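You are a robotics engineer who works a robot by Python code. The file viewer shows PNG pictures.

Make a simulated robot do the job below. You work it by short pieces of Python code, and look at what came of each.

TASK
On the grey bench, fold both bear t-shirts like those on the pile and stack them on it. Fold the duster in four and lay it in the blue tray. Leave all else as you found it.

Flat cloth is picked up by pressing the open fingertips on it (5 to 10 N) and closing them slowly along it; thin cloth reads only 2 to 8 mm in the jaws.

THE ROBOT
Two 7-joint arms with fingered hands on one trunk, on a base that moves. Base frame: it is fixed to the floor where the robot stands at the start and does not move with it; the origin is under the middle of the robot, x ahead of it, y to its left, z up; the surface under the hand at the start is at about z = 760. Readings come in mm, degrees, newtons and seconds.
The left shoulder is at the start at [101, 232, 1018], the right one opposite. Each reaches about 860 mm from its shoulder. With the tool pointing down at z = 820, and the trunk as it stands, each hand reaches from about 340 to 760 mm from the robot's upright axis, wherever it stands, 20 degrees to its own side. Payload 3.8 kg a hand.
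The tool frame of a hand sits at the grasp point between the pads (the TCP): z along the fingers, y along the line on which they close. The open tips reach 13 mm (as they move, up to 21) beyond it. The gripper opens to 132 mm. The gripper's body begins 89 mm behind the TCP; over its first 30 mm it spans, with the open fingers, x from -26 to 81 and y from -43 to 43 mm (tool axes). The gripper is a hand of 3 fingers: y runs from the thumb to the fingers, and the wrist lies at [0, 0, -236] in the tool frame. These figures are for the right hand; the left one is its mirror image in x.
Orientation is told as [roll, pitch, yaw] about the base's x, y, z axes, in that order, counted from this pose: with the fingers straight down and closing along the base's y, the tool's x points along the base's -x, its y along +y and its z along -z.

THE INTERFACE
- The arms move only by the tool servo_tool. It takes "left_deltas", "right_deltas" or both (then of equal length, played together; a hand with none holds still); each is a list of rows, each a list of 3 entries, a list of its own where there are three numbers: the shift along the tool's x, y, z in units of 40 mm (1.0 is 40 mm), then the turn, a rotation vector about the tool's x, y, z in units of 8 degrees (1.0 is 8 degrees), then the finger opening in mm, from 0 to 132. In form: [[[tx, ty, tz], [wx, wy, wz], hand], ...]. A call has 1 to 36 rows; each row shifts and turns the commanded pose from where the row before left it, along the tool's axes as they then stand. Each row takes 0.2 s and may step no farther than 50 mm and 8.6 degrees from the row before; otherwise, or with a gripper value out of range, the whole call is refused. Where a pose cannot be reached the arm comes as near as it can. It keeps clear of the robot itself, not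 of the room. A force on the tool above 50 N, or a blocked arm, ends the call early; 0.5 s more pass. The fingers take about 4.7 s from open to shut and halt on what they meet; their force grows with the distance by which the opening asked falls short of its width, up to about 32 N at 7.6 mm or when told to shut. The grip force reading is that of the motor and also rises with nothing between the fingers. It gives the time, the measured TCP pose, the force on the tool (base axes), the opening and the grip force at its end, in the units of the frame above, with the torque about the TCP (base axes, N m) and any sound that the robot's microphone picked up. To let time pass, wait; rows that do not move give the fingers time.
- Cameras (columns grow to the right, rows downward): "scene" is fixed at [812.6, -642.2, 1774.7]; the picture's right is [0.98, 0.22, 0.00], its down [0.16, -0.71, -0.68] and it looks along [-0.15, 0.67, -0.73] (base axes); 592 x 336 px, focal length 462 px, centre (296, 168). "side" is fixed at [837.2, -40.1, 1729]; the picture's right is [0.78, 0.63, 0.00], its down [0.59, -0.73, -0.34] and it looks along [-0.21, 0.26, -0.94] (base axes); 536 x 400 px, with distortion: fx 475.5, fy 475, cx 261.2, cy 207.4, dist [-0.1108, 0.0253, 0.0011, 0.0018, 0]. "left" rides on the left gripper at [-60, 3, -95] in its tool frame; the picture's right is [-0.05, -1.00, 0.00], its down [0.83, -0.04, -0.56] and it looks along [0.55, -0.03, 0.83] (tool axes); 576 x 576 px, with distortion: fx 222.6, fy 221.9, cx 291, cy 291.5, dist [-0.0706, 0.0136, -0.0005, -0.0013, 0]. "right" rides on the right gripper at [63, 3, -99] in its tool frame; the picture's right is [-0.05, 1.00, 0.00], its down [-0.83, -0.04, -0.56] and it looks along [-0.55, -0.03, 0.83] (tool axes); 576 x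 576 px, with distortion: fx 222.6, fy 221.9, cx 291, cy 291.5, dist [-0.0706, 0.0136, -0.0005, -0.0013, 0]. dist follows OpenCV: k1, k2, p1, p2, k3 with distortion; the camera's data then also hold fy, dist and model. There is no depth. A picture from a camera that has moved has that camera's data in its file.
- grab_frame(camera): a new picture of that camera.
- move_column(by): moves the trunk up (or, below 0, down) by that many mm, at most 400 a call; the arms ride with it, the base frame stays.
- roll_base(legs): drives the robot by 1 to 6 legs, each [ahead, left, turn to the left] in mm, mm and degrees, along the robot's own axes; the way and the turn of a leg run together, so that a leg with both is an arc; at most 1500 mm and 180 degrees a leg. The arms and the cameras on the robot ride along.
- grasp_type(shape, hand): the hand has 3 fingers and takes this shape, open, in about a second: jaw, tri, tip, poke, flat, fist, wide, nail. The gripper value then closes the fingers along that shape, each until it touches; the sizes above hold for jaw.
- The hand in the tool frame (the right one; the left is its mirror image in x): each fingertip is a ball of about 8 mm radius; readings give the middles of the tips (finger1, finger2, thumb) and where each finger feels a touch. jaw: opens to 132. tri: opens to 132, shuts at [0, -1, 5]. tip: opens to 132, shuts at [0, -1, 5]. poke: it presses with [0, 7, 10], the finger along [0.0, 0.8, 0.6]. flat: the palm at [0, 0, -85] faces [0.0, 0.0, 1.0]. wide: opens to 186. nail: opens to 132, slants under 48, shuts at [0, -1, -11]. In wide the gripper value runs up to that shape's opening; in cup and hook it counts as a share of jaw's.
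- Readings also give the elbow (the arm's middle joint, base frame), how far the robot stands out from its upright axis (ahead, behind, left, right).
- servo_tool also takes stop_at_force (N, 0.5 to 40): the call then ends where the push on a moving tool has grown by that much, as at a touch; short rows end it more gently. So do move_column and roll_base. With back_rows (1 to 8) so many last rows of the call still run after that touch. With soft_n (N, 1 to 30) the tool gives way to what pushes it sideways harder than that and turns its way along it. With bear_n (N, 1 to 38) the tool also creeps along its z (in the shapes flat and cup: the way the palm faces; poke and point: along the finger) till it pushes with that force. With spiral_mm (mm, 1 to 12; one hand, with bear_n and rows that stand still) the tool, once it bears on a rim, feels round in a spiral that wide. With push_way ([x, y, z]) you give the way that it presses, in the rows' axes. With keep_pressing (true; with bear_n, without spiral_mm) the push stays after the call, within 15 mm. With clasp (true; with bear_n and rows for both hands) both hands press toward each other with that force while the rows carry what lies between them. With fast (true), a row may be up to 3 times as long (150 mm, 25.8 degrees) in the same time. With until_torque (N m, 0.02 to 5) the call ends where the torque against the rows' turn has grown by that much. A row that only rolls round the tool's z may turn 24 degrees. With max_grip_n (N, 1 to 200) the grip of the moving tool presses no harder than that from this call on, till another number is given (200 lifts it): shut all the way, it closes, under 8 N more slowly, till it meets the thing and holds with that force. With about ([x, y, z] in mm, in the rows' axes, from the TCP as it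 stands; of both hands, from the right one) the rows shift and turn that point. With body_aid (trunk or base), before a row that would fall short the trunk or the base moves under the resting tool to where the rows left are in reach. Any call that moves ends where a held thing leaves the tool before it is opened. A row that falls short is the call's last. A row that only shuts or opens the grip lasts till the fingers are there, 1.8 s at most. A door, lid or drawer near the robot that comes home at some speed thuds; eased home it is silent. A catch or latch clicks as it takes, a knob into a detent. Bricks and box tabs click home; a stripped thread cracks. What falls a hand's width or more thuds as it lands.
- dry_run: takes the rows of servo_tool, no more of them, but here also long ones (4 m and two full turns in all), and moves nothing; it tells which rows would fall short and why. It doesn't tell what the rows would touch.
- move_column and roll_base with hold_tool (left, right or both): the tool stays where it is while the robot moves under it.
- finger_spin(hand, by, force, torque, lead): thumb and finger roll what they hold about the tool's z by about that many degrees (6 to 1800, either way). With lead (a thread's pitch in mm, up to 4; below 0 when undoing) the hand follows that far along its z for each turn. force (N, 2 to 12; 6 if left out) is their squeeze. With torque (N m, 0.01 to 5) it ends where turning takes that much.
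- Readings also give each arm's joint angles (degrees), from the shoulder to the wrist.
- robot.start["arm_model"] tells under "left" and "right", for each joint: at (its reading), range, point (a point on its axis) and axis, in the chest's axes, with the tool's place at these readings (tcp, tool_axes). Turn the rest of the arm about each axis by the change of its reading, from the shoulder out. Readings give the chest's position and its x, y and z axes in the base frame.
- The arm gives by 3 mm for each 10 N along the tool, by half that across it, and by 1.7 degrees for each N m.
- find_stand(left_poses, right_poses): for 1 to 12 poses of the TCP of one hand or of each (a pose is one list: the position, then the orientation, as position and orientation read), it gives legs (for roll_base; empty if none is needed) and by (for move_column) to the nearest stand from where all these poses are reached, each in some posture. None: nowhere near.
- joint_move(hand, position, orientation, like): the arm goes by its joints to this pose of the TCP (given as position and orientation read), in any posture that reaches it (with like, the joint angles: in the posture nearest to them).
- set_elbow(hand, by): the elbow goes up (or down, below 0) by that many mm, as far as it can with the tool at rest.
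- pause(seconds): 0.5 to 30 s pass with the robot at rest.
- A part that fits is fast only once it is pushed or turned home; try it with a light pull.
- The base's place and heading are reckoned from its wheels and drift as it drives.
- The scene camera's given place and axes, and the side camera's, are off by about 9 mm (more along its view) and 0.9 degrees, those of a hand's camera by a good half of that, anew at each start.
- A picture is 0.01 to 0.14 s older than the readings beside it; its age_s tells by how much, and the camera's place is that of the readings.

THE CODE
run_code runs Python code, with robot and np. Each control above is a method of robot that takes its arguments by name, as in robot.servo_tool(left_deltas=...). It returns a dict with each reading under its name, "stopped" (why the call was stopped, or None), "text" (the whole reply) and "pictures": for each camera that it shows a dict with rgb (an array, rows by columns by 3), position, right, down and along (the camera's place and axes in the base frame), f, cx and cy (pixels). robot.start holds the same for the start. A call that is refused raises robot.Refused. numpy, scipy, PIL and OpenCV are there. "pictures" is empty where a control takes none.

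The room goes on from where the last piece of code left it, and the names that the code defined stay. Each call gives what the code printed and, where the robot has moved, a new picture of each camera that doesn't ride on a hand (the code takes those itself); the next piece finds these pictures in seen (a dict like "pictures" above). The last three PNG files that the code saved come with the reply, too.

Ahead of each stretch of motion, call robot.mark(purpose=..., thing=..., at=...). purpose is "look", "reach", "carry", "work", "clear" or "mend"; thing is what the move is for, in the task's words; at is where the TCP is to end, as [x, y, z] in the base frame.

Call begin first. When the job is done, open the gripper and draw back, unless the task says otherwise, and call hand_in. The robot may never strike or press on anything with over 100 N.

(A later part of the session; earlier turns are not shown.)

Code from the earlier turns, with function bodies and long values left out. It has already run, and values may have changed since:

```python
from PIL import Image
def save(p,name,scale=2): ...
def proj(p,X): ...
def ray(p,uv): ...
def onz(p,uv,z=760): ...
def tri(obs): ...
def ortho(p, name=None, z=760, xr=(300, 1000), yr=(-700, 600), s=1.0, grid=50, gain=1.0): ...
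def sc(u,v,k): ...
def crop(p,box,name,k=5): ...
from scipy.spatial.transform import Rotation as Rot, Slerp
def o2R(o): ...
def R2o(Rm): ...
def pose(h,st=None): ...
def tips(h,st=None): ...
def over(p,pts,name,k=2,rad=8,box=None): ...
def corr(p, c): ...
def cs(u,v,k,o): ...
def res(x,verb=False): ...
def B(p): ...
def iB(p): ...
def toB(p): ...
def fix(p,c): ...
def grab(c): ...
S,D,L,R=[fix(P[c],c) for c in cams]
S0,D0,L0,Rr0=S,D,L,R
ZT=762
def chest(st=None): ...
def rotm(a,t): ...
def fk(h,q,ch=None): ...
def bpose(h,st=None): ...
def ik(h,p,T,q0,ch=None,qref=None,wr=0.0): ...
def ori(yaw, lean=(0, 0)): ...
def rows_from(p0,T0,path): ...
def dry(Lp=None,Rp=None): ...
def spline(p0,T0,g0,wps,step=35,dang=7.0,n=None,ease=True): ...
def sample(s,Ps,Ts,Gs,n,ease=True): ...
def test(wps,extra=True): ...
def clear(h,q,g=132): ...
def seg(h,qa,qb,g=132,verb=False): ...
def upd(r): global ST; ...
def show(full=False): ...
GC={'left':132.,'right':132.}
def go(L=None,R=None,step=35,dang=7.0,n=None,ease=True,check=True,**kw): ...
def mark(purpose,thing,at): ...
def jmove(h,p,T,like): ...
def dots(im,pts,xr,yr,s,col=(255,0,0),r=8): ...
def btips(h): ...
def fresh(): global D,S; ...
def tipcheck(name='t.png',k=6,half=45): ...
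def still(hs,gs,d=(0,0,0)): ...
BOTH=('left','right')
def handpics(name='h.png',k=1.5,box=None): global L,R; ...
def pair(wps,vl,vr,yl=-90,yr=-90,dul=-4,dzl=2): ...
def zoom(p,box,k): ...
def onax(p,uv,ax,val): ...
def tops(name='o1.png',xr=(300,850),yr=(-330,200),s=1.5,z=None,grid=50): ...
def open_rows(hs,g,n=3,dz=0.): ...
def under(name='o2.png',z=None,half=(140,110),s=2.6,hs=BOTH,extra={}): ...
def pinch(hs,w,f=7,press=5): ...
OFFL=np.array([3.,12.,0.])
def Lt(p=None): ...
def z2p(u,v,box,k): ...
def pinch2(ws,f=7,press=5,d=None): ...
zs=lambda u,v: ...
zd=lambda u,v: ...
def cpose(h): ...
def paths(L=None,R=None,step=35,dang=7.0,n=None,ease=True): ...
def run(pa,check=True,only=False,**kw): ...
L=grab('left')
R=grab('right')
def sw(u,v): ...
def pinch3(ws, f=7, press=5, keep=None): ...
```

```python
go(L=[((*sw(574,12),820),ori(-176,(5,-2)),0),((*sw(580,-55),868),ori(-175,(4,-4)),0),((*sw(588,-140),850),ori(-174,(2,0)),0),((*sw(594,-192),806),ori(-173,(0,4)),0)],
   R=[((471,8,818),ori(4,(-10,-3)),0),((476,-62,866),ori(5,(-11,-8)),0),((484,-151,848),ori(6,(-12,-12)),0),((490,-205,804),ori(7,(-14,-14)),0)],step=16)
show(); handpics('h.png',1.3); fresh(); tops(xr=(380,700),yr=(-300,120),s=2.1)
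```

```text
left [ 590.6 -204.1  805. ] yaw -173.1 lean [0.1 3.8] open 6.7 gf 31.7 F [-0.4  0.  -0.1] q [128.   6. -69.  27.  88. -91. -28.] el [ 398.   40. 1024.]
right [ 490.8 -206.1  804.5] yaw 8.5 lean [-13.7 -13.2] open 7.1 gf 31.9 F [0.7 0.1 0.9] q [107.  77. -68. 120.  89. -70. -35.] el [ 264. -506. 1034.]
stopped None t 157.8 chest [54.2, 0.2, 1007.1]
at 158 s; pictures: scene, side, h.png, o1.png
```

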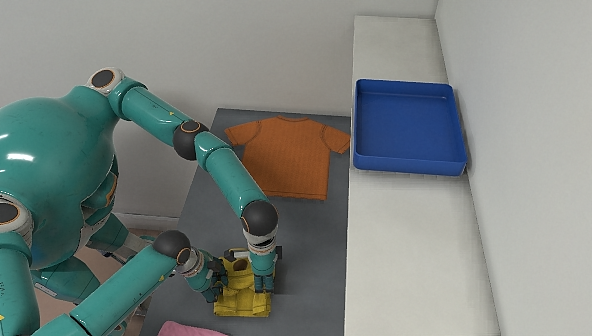

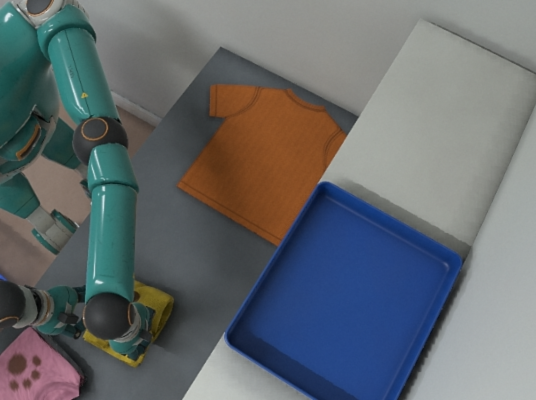

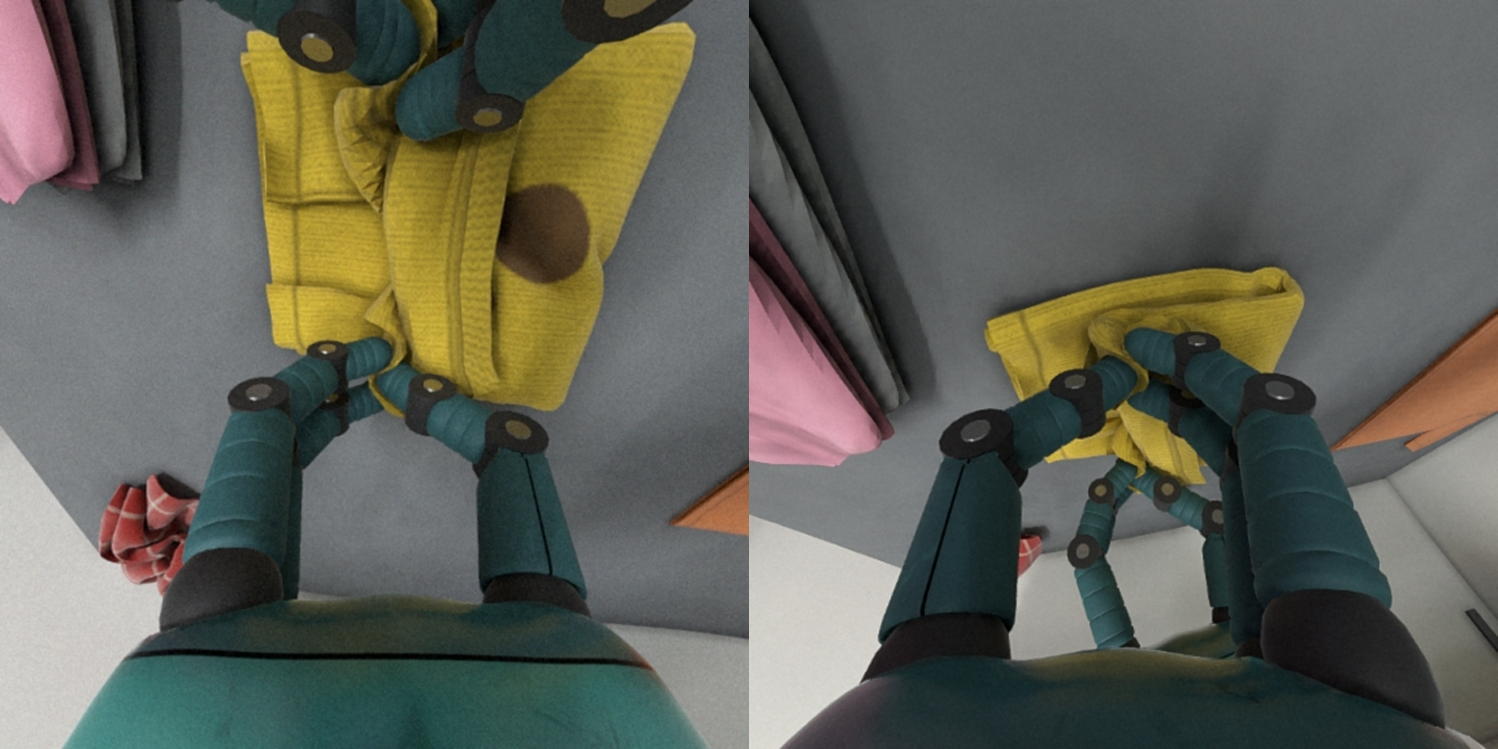

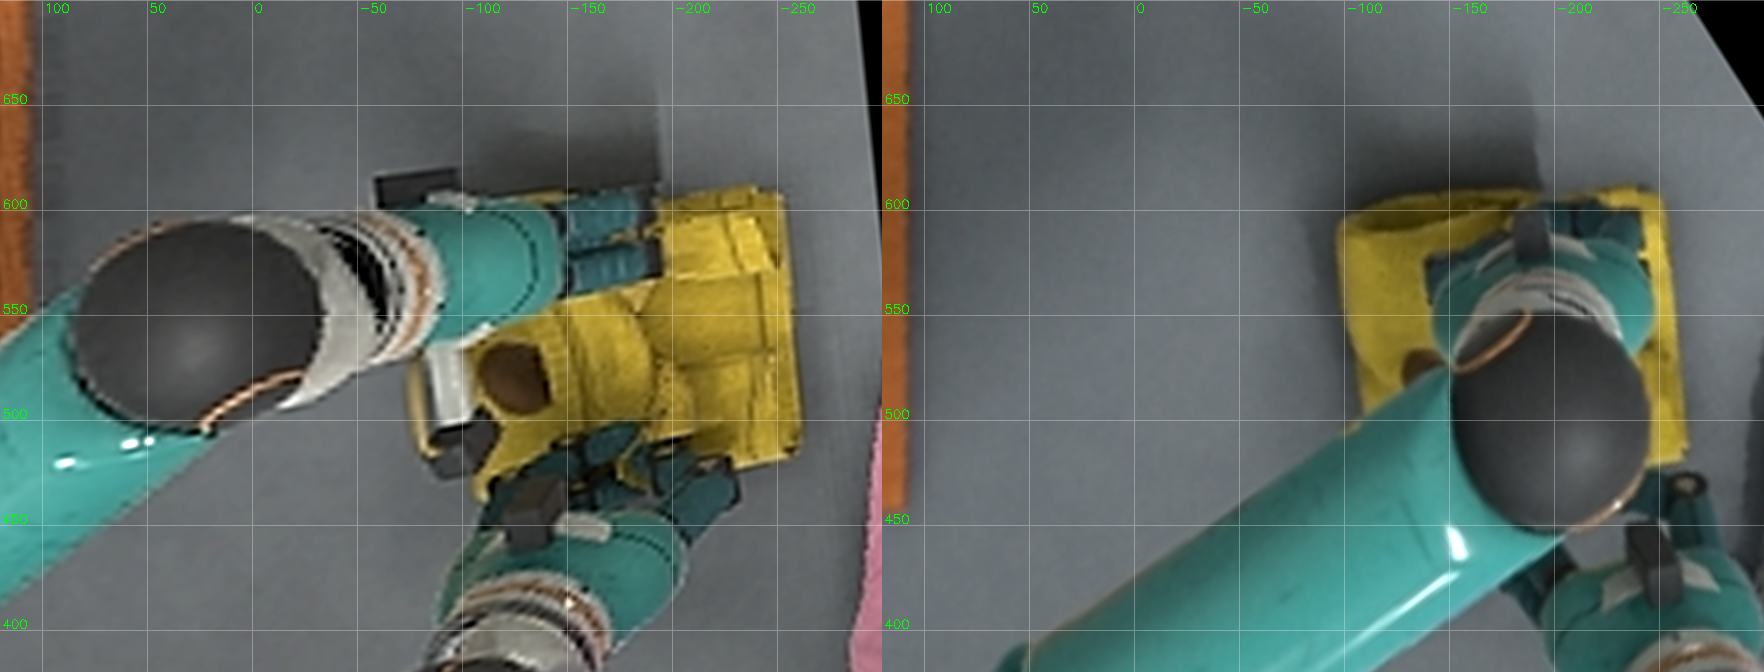

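```python
go(L=[((*sw(596,-202),802),ori(-173,(0,6)),0)],R=[((492,-215,801),ori(7,(-14,-12)),0)],step=8)
r=upd(robot.servo_tool(**still(BOTH,[26]))); GC.update(left=26,right=26)
mark('clear','yellow bear t-shirt',(470,-230,880))
go(L=[((*sw(596,-218),815),ori(-173,(-3,10)),28),((*sw(592,-205),850),ori(-173,(-3,14)),28),((*sw(590,-120),885),ori(-173,(0,8)),28)],
   R=[((494,-232,812),ori(7,(-14,-8)),28),((485,-232,850),ori(7,(-14,-6)),28),((470,-225,885),ori(7,(-12,-3)),28)],step=22)
show(); handpics('h.png',1.3); fresh(); tops(xr=(380,700),yr=(-300,-20),s=3,z=780)
```

```text
left [ 586.5 -131.4  884.6] yaw -173.0 lean [0.1 8.4] open 27.8 gf 0.0 F [0.  0.2 0.1] q [126.  28. -65.  60.  92. -95. -16.] el [ 444.  158. 1053.]
right [ 469.8 -225.2  885.2] yaw 7.1 lean [-12.2  -2.8] open 28.7 gf 0.0 F [ 0.5 -0.2  0.6] q [118.  76. -65. 120.  95. -89. -32.] el [ 271. -492. 1075.]
stopped None t 162.4 chest [54.0, -0.1, 1008.7]
at 162 s; pictures: scene, side, h.png, o1.png
```

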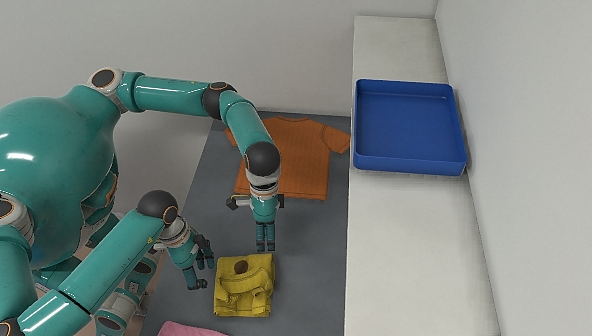

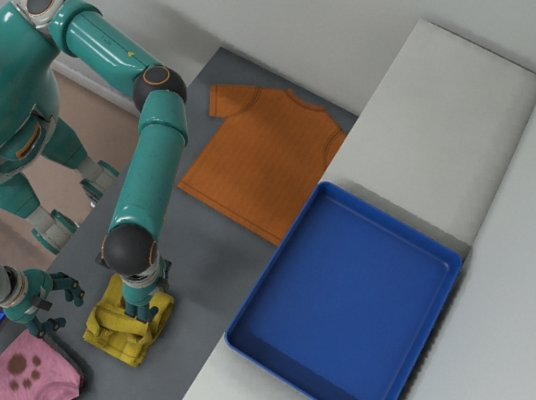

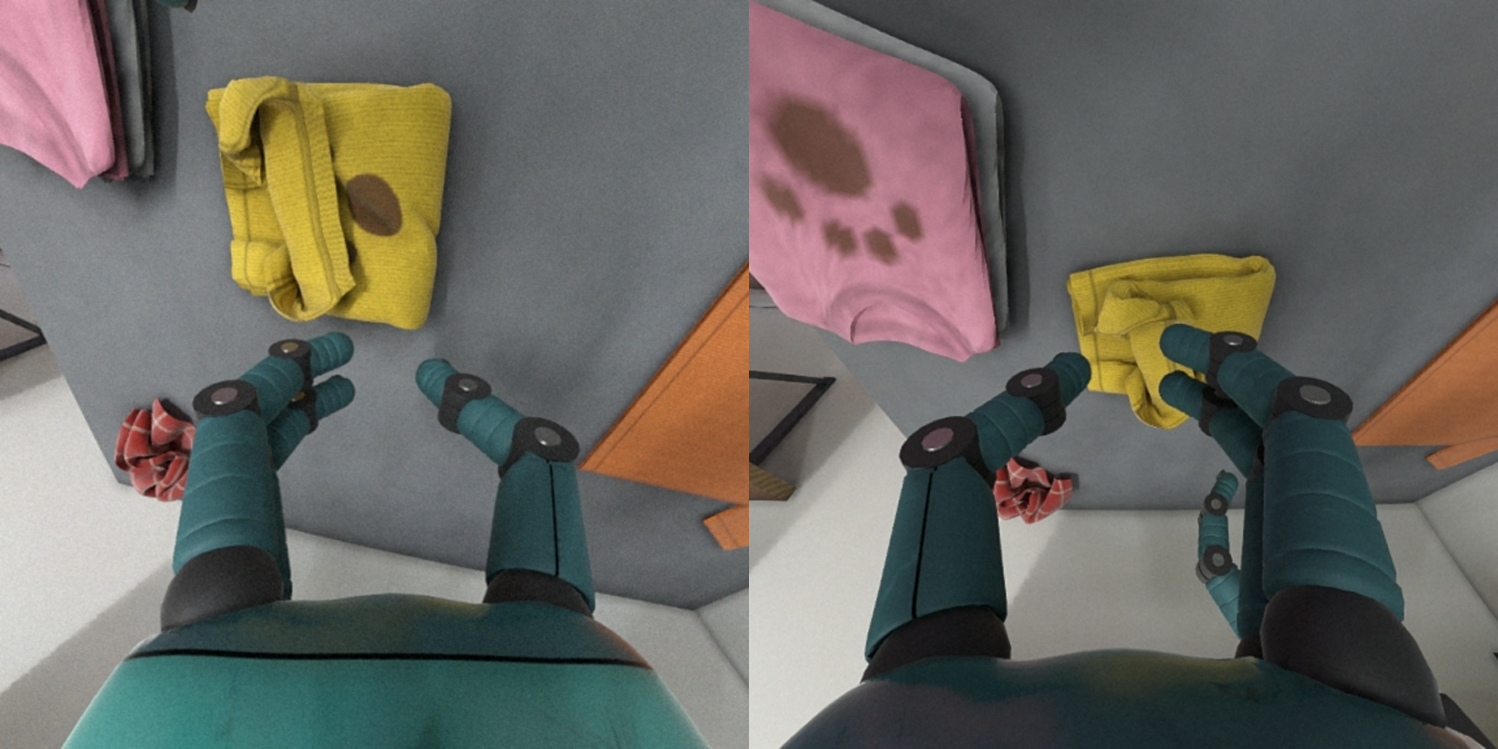

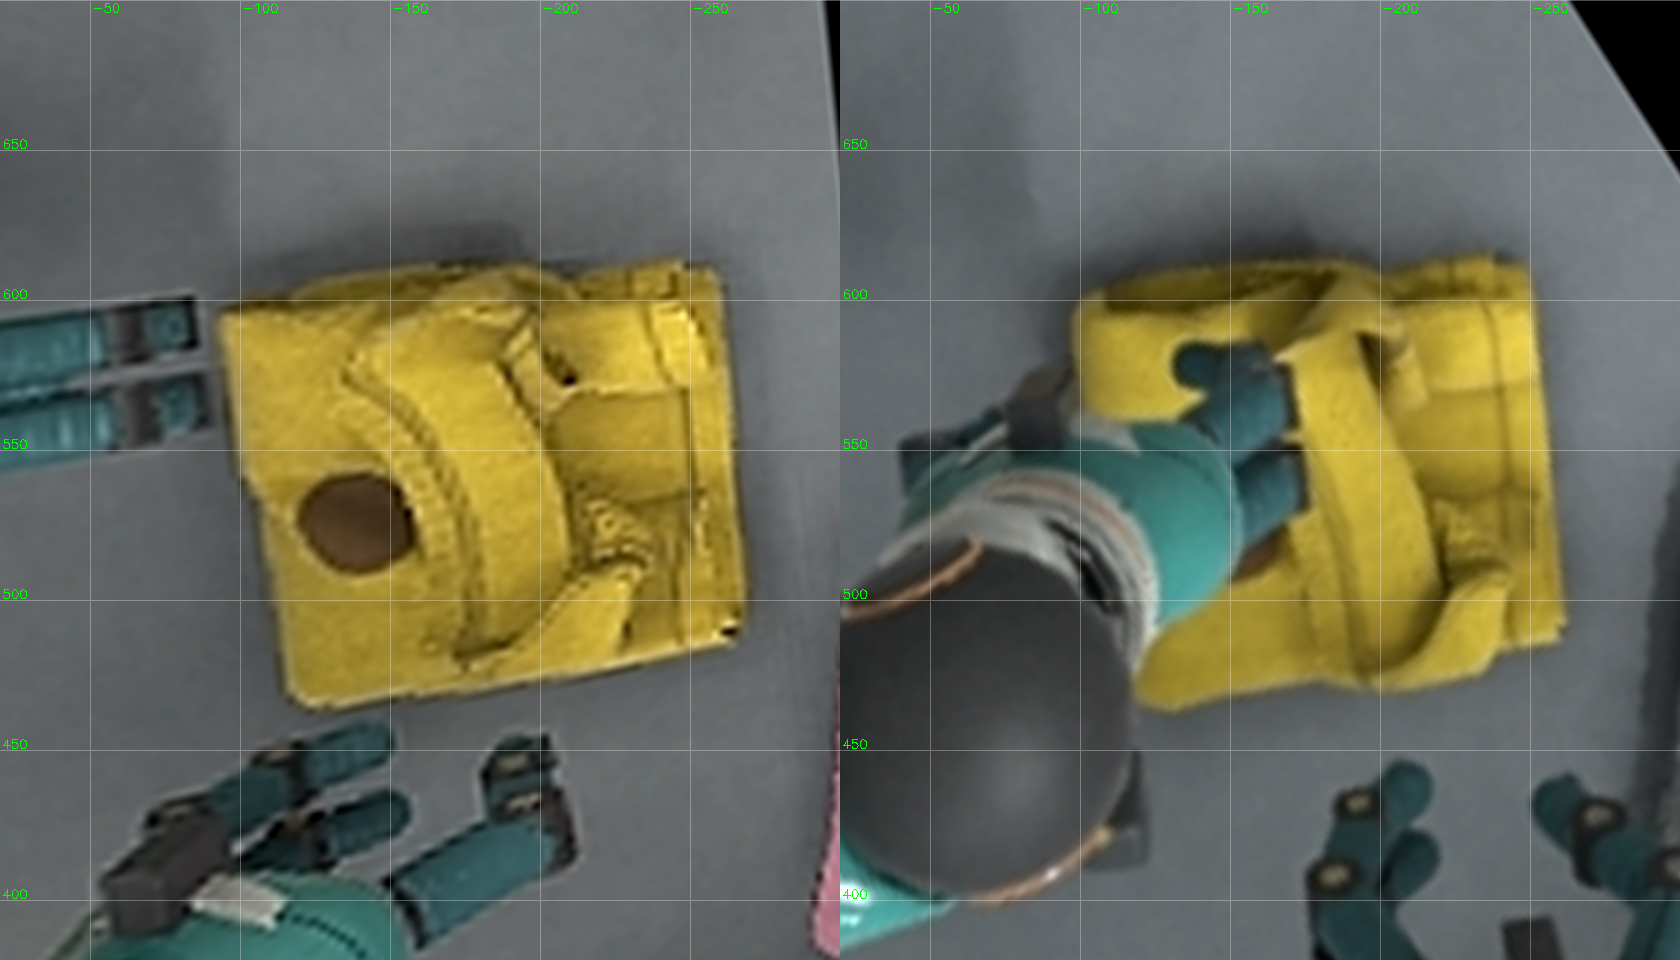

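```python
a=zoom(L,(140,40,360,270),4); b=zoom(S,(205,240,285,332),10); c=zoom(R,(230,170,430,350),4)
Image.fromarray(np.clip(np.hstack([a,b])*1.25,0,255).astype(np.uint8)).save('z1.png');Image.fromarray(np.clip(c*1.4,0,255).astype(np.uint8)).save('z2.png')
Image.fromarray(np.hstack([ortho(Lt(),None,z=z,xr=(450,630),yr=(-280,-80),s=3,grid=25) for z in (780,795)]+[ortho(S,None,z=795,xr=(450,630),yr=(-280,-80),s=3,grid=25,gain=1.3)])).save('o1.png')
```

```text
at 162 s; pictures: z1.png, z2.png, o1.png
```

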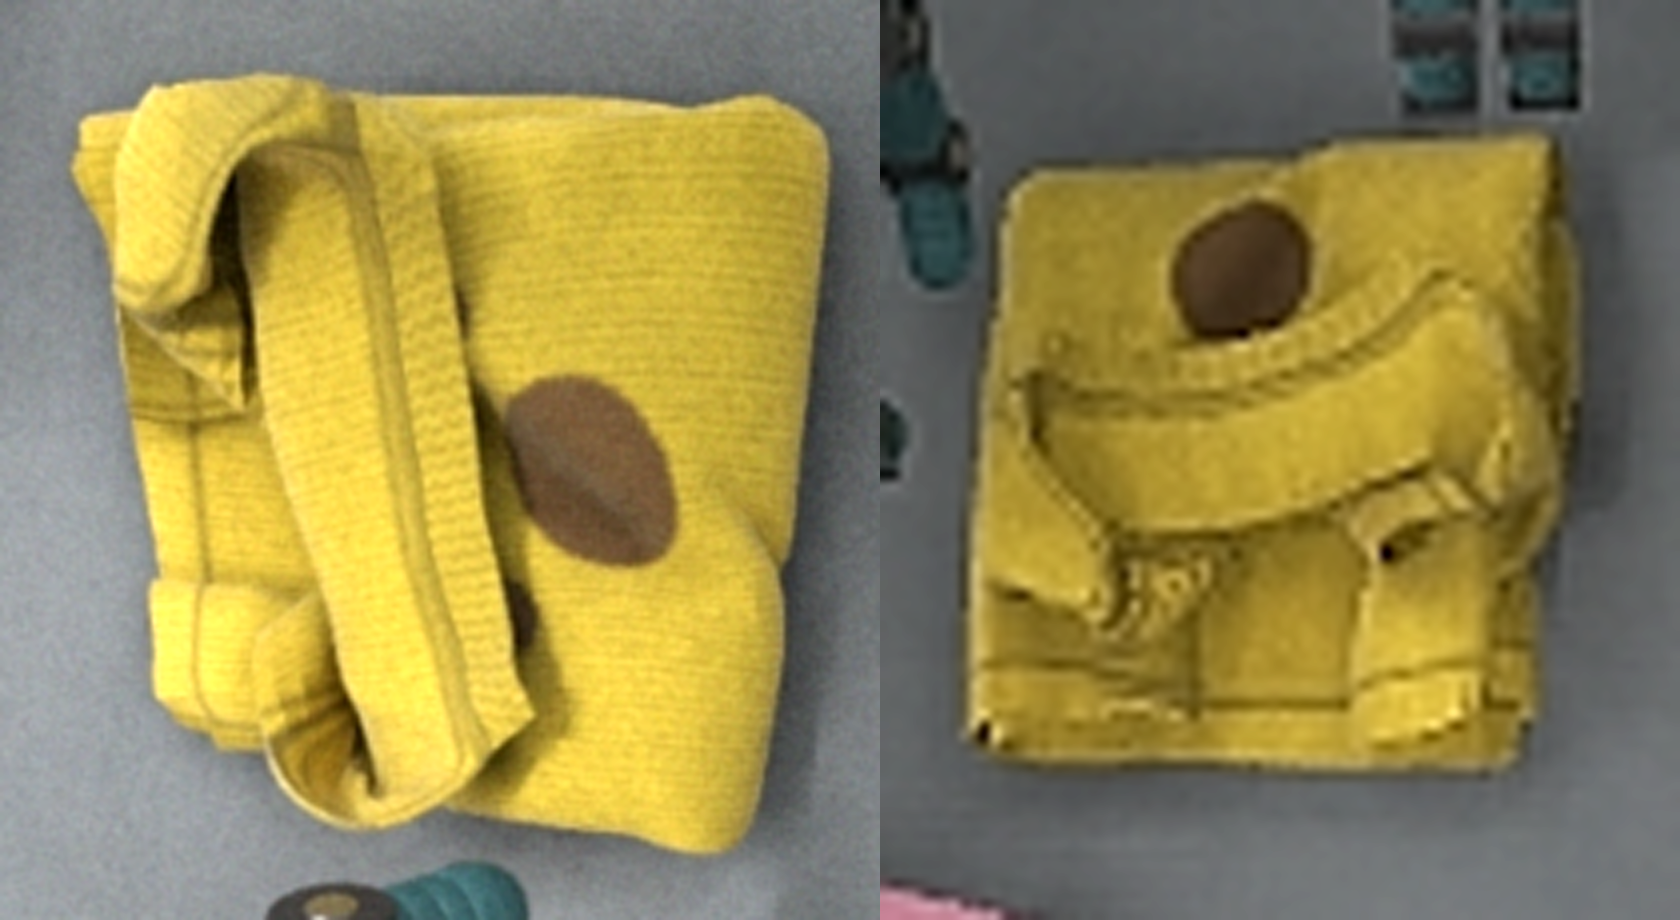

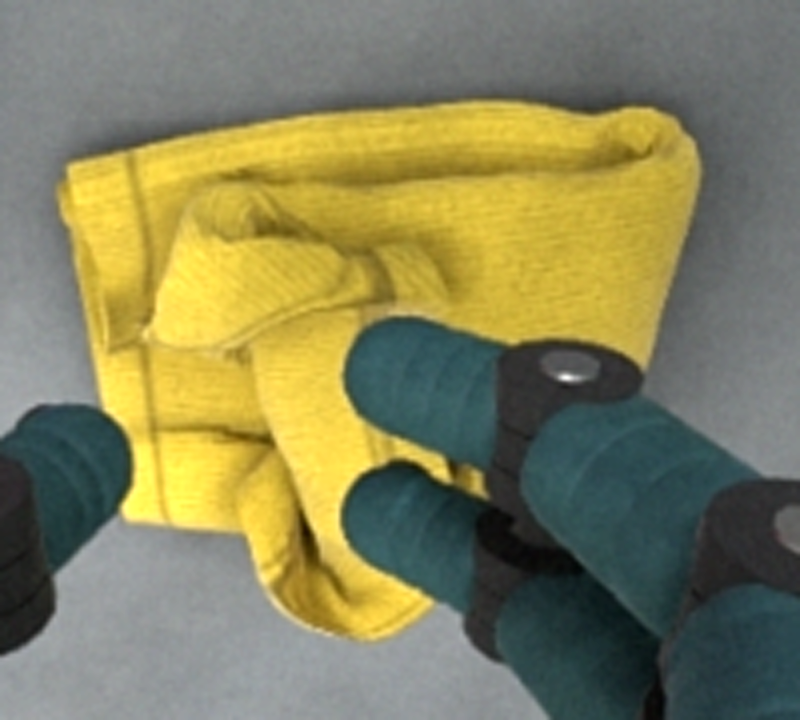

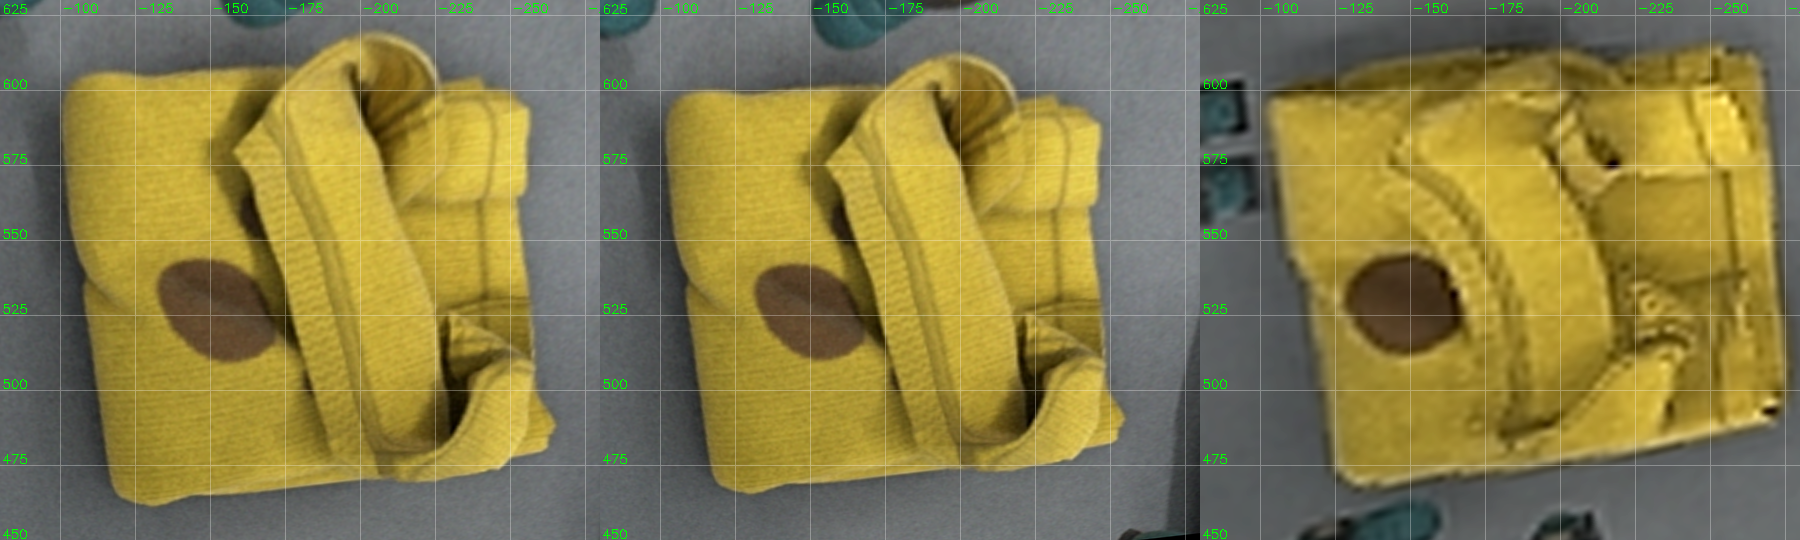

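```python
mark('work','yellow bear t-shirt',(550,-290,806))
Ts=Rot.from_euler('z',12,degrees=True).as_matrix()@ori(0,(0,25))
def ball(p,T,off=(0,28.2,5)): return np.array(p,float)-T@np.array(off)
go(L=[((595,-20,895),ori(-173,(0,8)),30),((595,40,895),ori(-173,(0,4)),30)],R=[(ball((520,-150,845),Ts),Ts,40),(ball((528,-146,799),Ts),Ts,40)],step=28)
go(R=[(ball((536,-190,799),Ts),Ts,40)],step=10)
show(); R=grab('right'); fresh(); Image.fromarray(np.clip(np.hstack([zoom(R,(130,130,450,360),4)[:,:1280],zoom(S,(205,240,285,332),10)])*1.3,0,255).astype(np.uint8)).save('z1.png')
```

```text
left [594.9  39.8 895.6] yaw -172.6 lean [0.2 4.1] open 29.2 gf 0.1 F [ 0.   0.2 -0.2] q [ 120.   53.  -63.   82.   96. -101.  -19.] el [ 439.  300. 1057.]
right [ 539.6 -212.9  814.9] yaw 12.0 lean [-5.  24.6] open 40.0 gf 0.2 F [0.4 0.6 0.3] q [131.  49. -94.  94.  88. -97. -38.] el [ 364. -363. 1089.]
stopped None t 166.0 chest [53.9, 0.2, 1009.2]
at 166 s; pictures: scene, side
```

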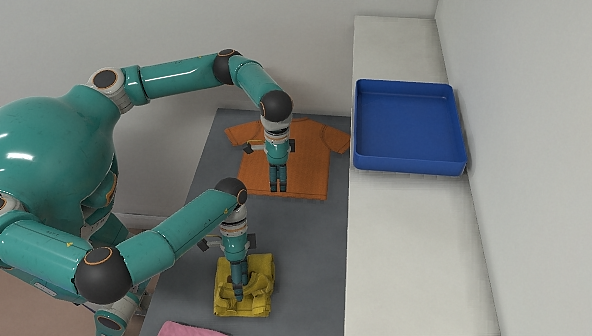

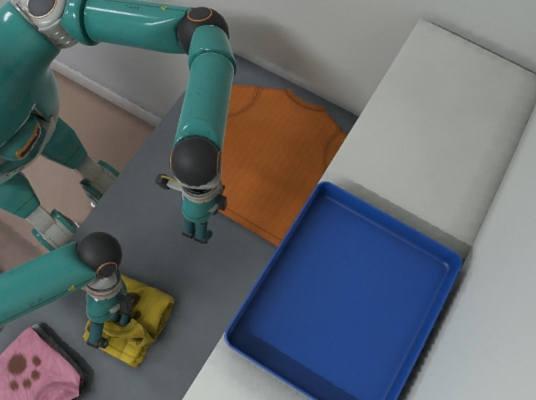

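```python
L=grab('left')
Image.fromarray(np.clip(np.hstack([zoom(R,(130,130,450,360),4),zoom(S,(205,240,285,332),10)])*1.3,0,255).astype(np.uint8)).save('z3.png'); save(L,'l.png',1.8)
```

```text
at 166 s; pictures: l.png
```

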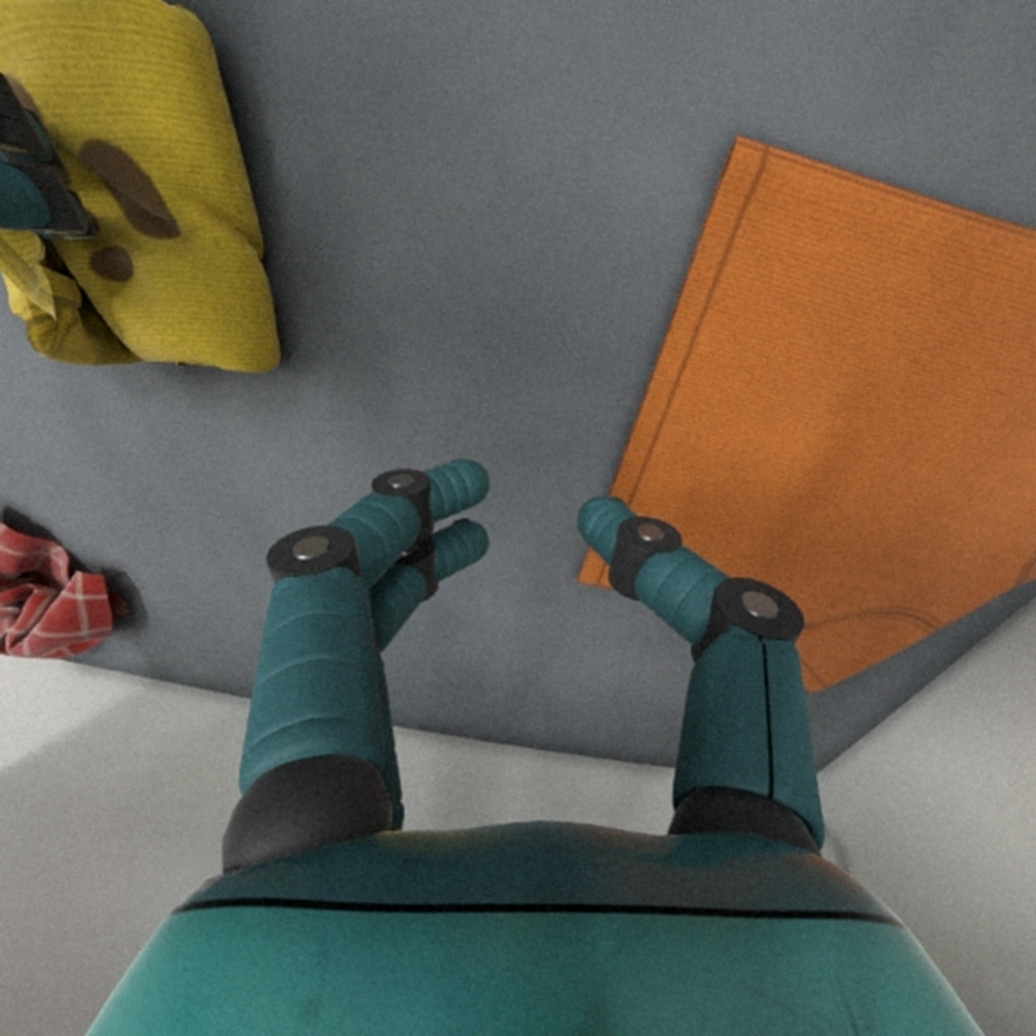

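```python
Image.fromarray(np.clip(np.hstack([zoom(R,(180,130,410,360),4),zoom(S,(205,240,285,332),10)])*1.3,0,255).astype(np.uint8)).save('z3.png')
```

```text
at 166 s; pictures: z3.png
```

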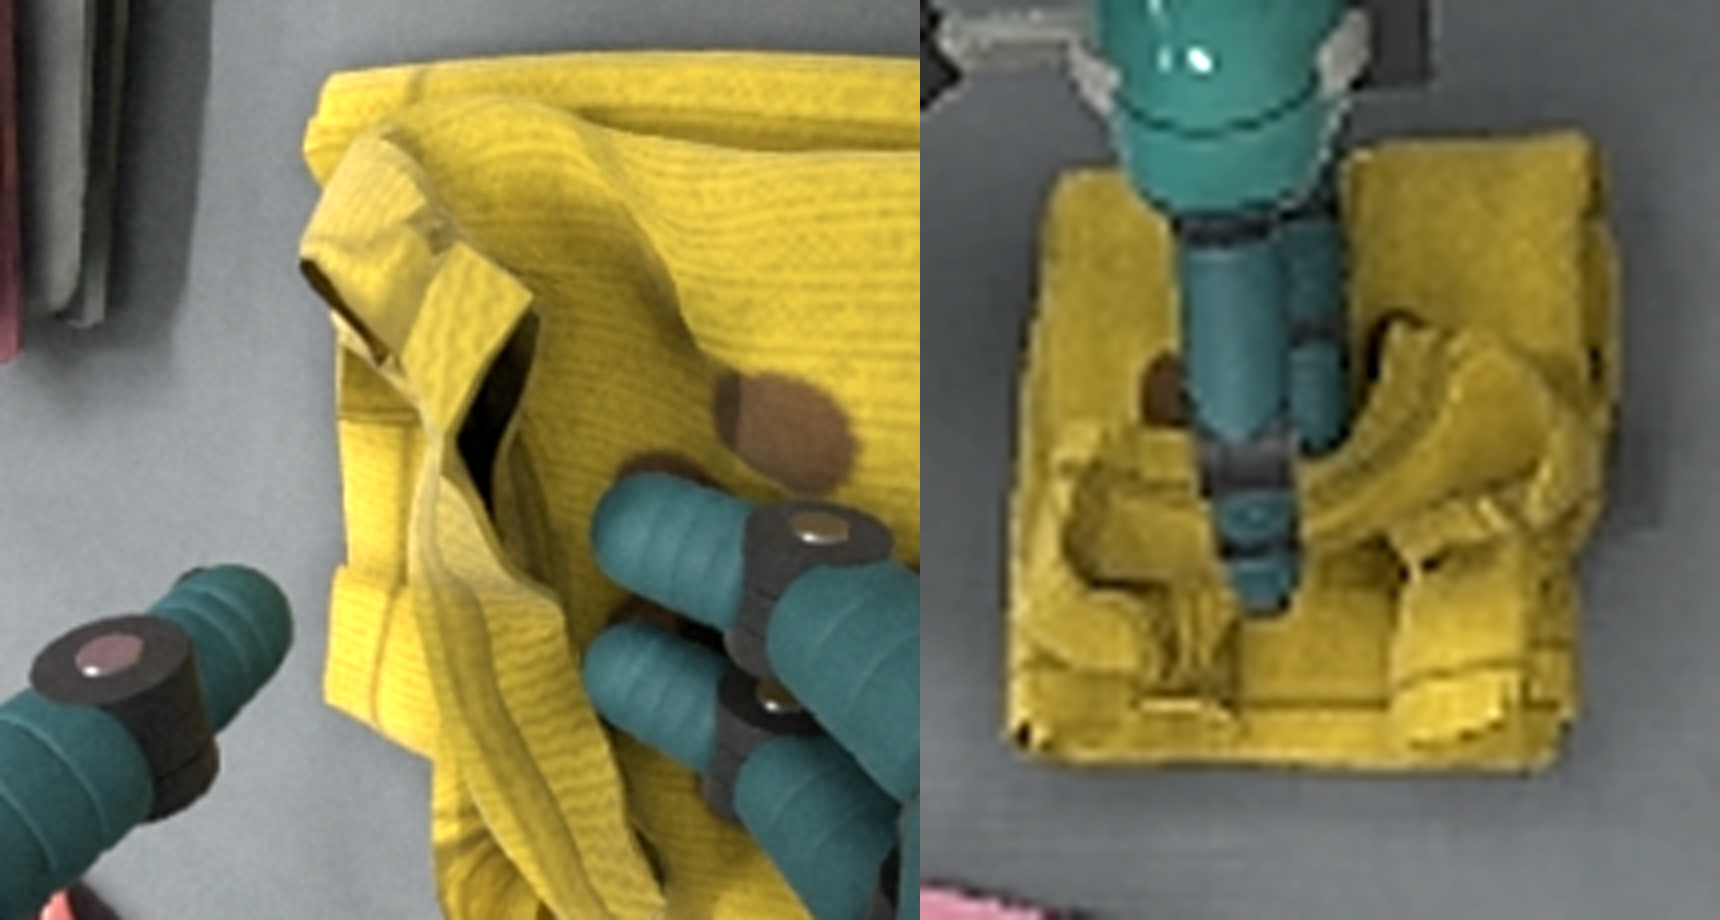

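```python
go(R=[(ball((548,-225,796),Ts),Ts,40),(ball((558,-268,794),Ts),Ts,40),(ball((556,-282,812),Ts),Ts,40),(ball((530,-262,870),Ts),ori(10,(0,15)),40)],step=14)
show(); R=grab('right'); fresh(); Image.fromarray(np.clip(np.hstack([zoom(R,(230,60,530,290),4),zoom(S,(205,240,285,332),10)])*1.3,0,255).astype(np.uint8)).resize((1600,736)).save('z3.png'); tops(xr=(380,700),yr=(-320,-40),s=3,z=785)
```

```text
left [594.8  39.9 895.2] yaw -172.6 lean [0.2 4.1] open 29.2 gf 0.0 F [ 0.3  0.1 -0.2] q [ 120.   53.  -63.   82.   96. -101.  -19.] el [ 439.  301. 1056.]
right [ 535.5 -285.   887.3] yaw 10.4 lean [-0.1 15. ] open 40.0 gf 0.0 F [ 0.4 -0.   0.3] q [134.  64. -90.  92.  98. -99. -52.] el [ 318. -429. 1118.]
stopped None t 169.8 chest [54.0, 0.2, 1008.7]
at 170 s; pictures: scene, side, z3.png, o1.png
```

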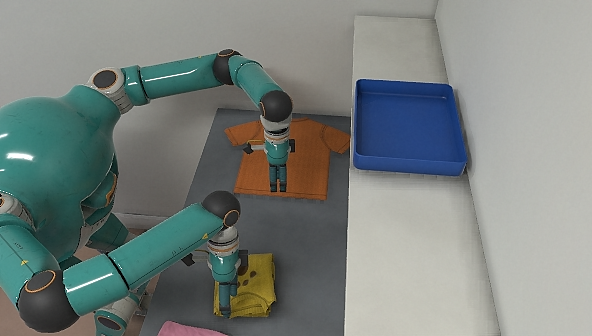

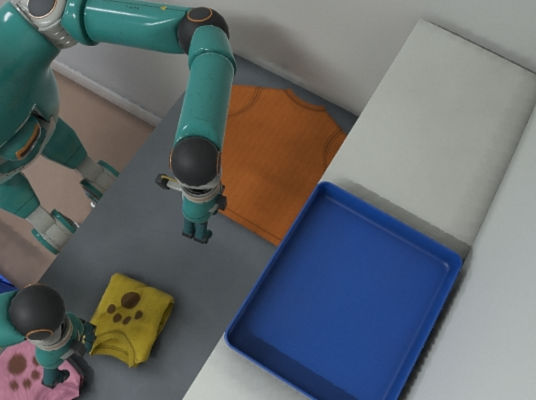

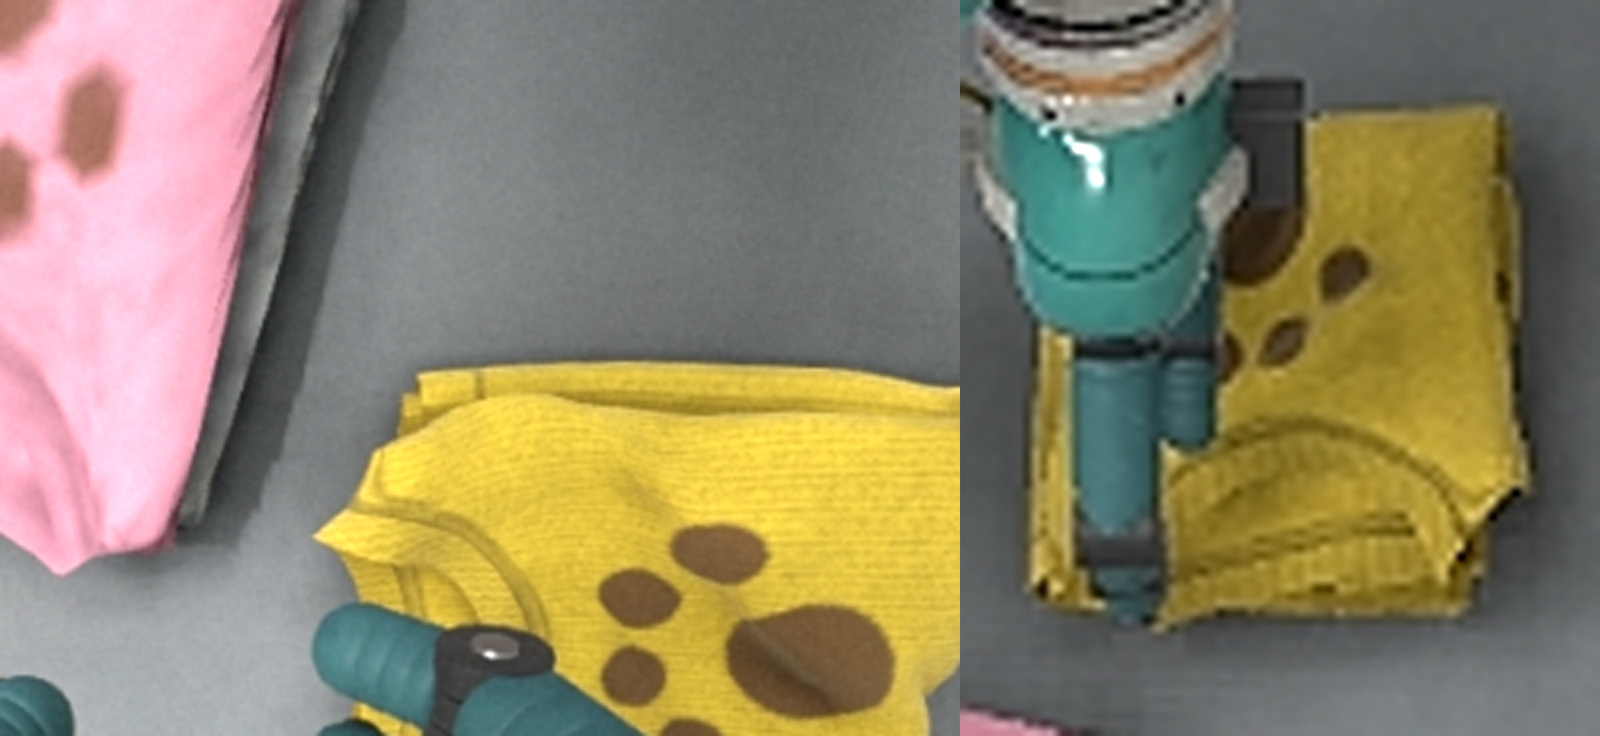

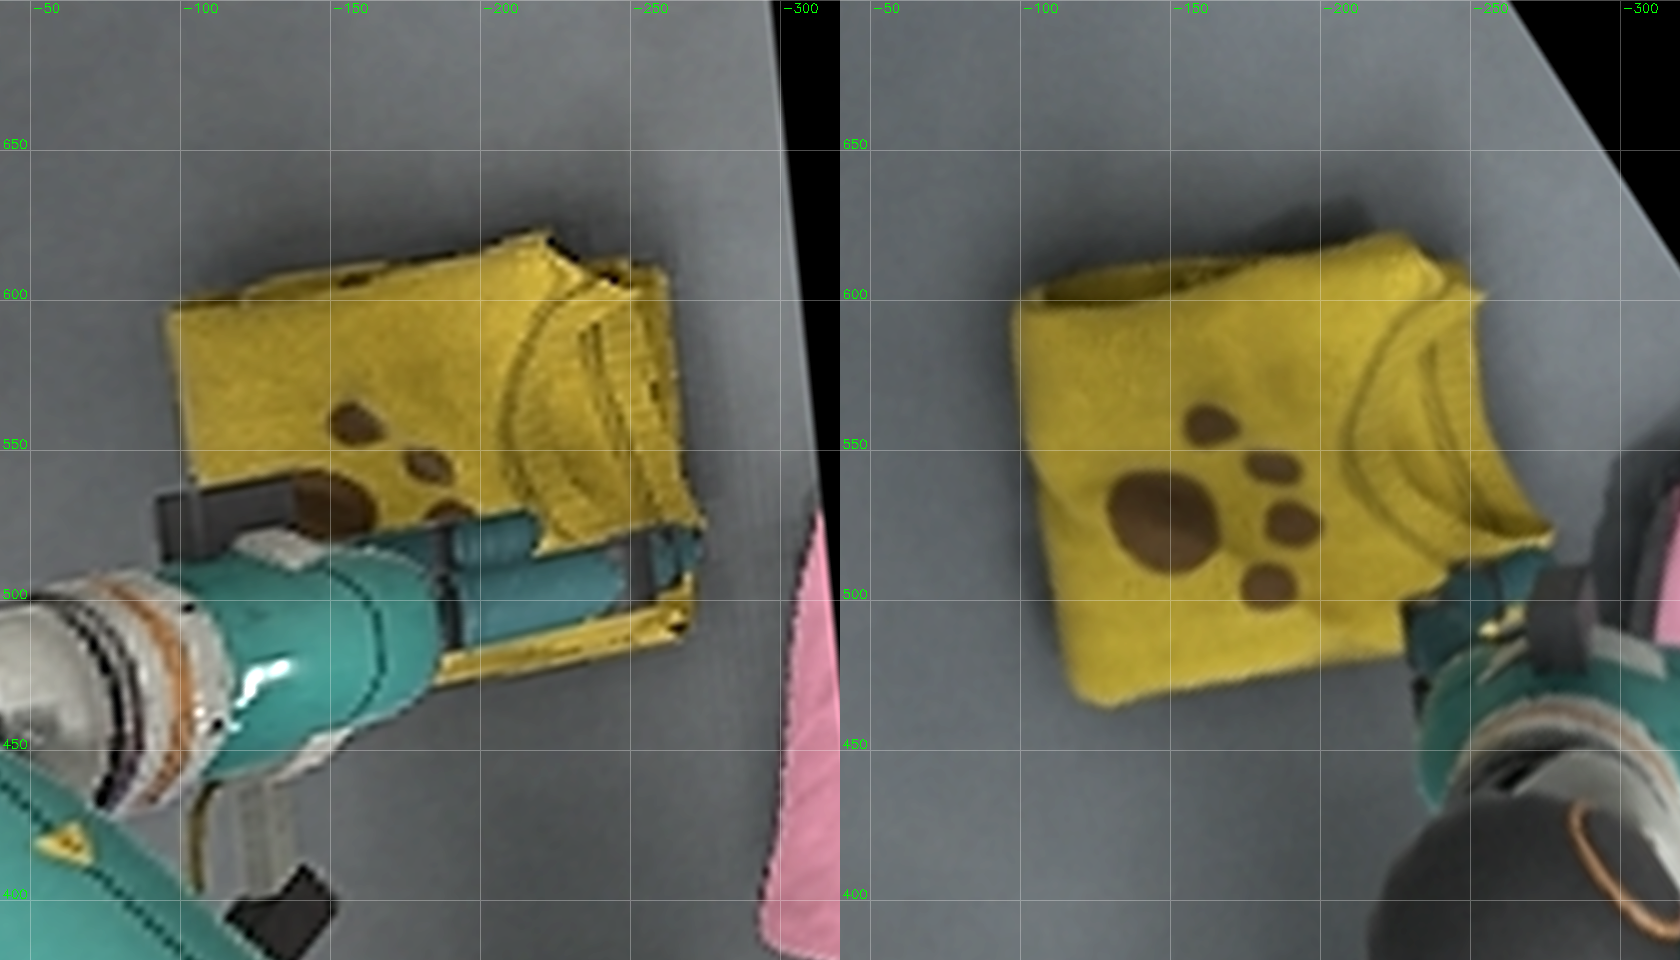

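```python
xr=(330,580);yr=(-480,-270)
Image.fromarray(np.hstack([ortho(p,None,z=795,xr=xr,yr=yr,s=2.8,grid=25) for p in (Rr0,D0,R)])).save('o1.png')
save(R,'r.png',1.6)
```

```text
at 170 s; pictures: o1.png, r.png
```

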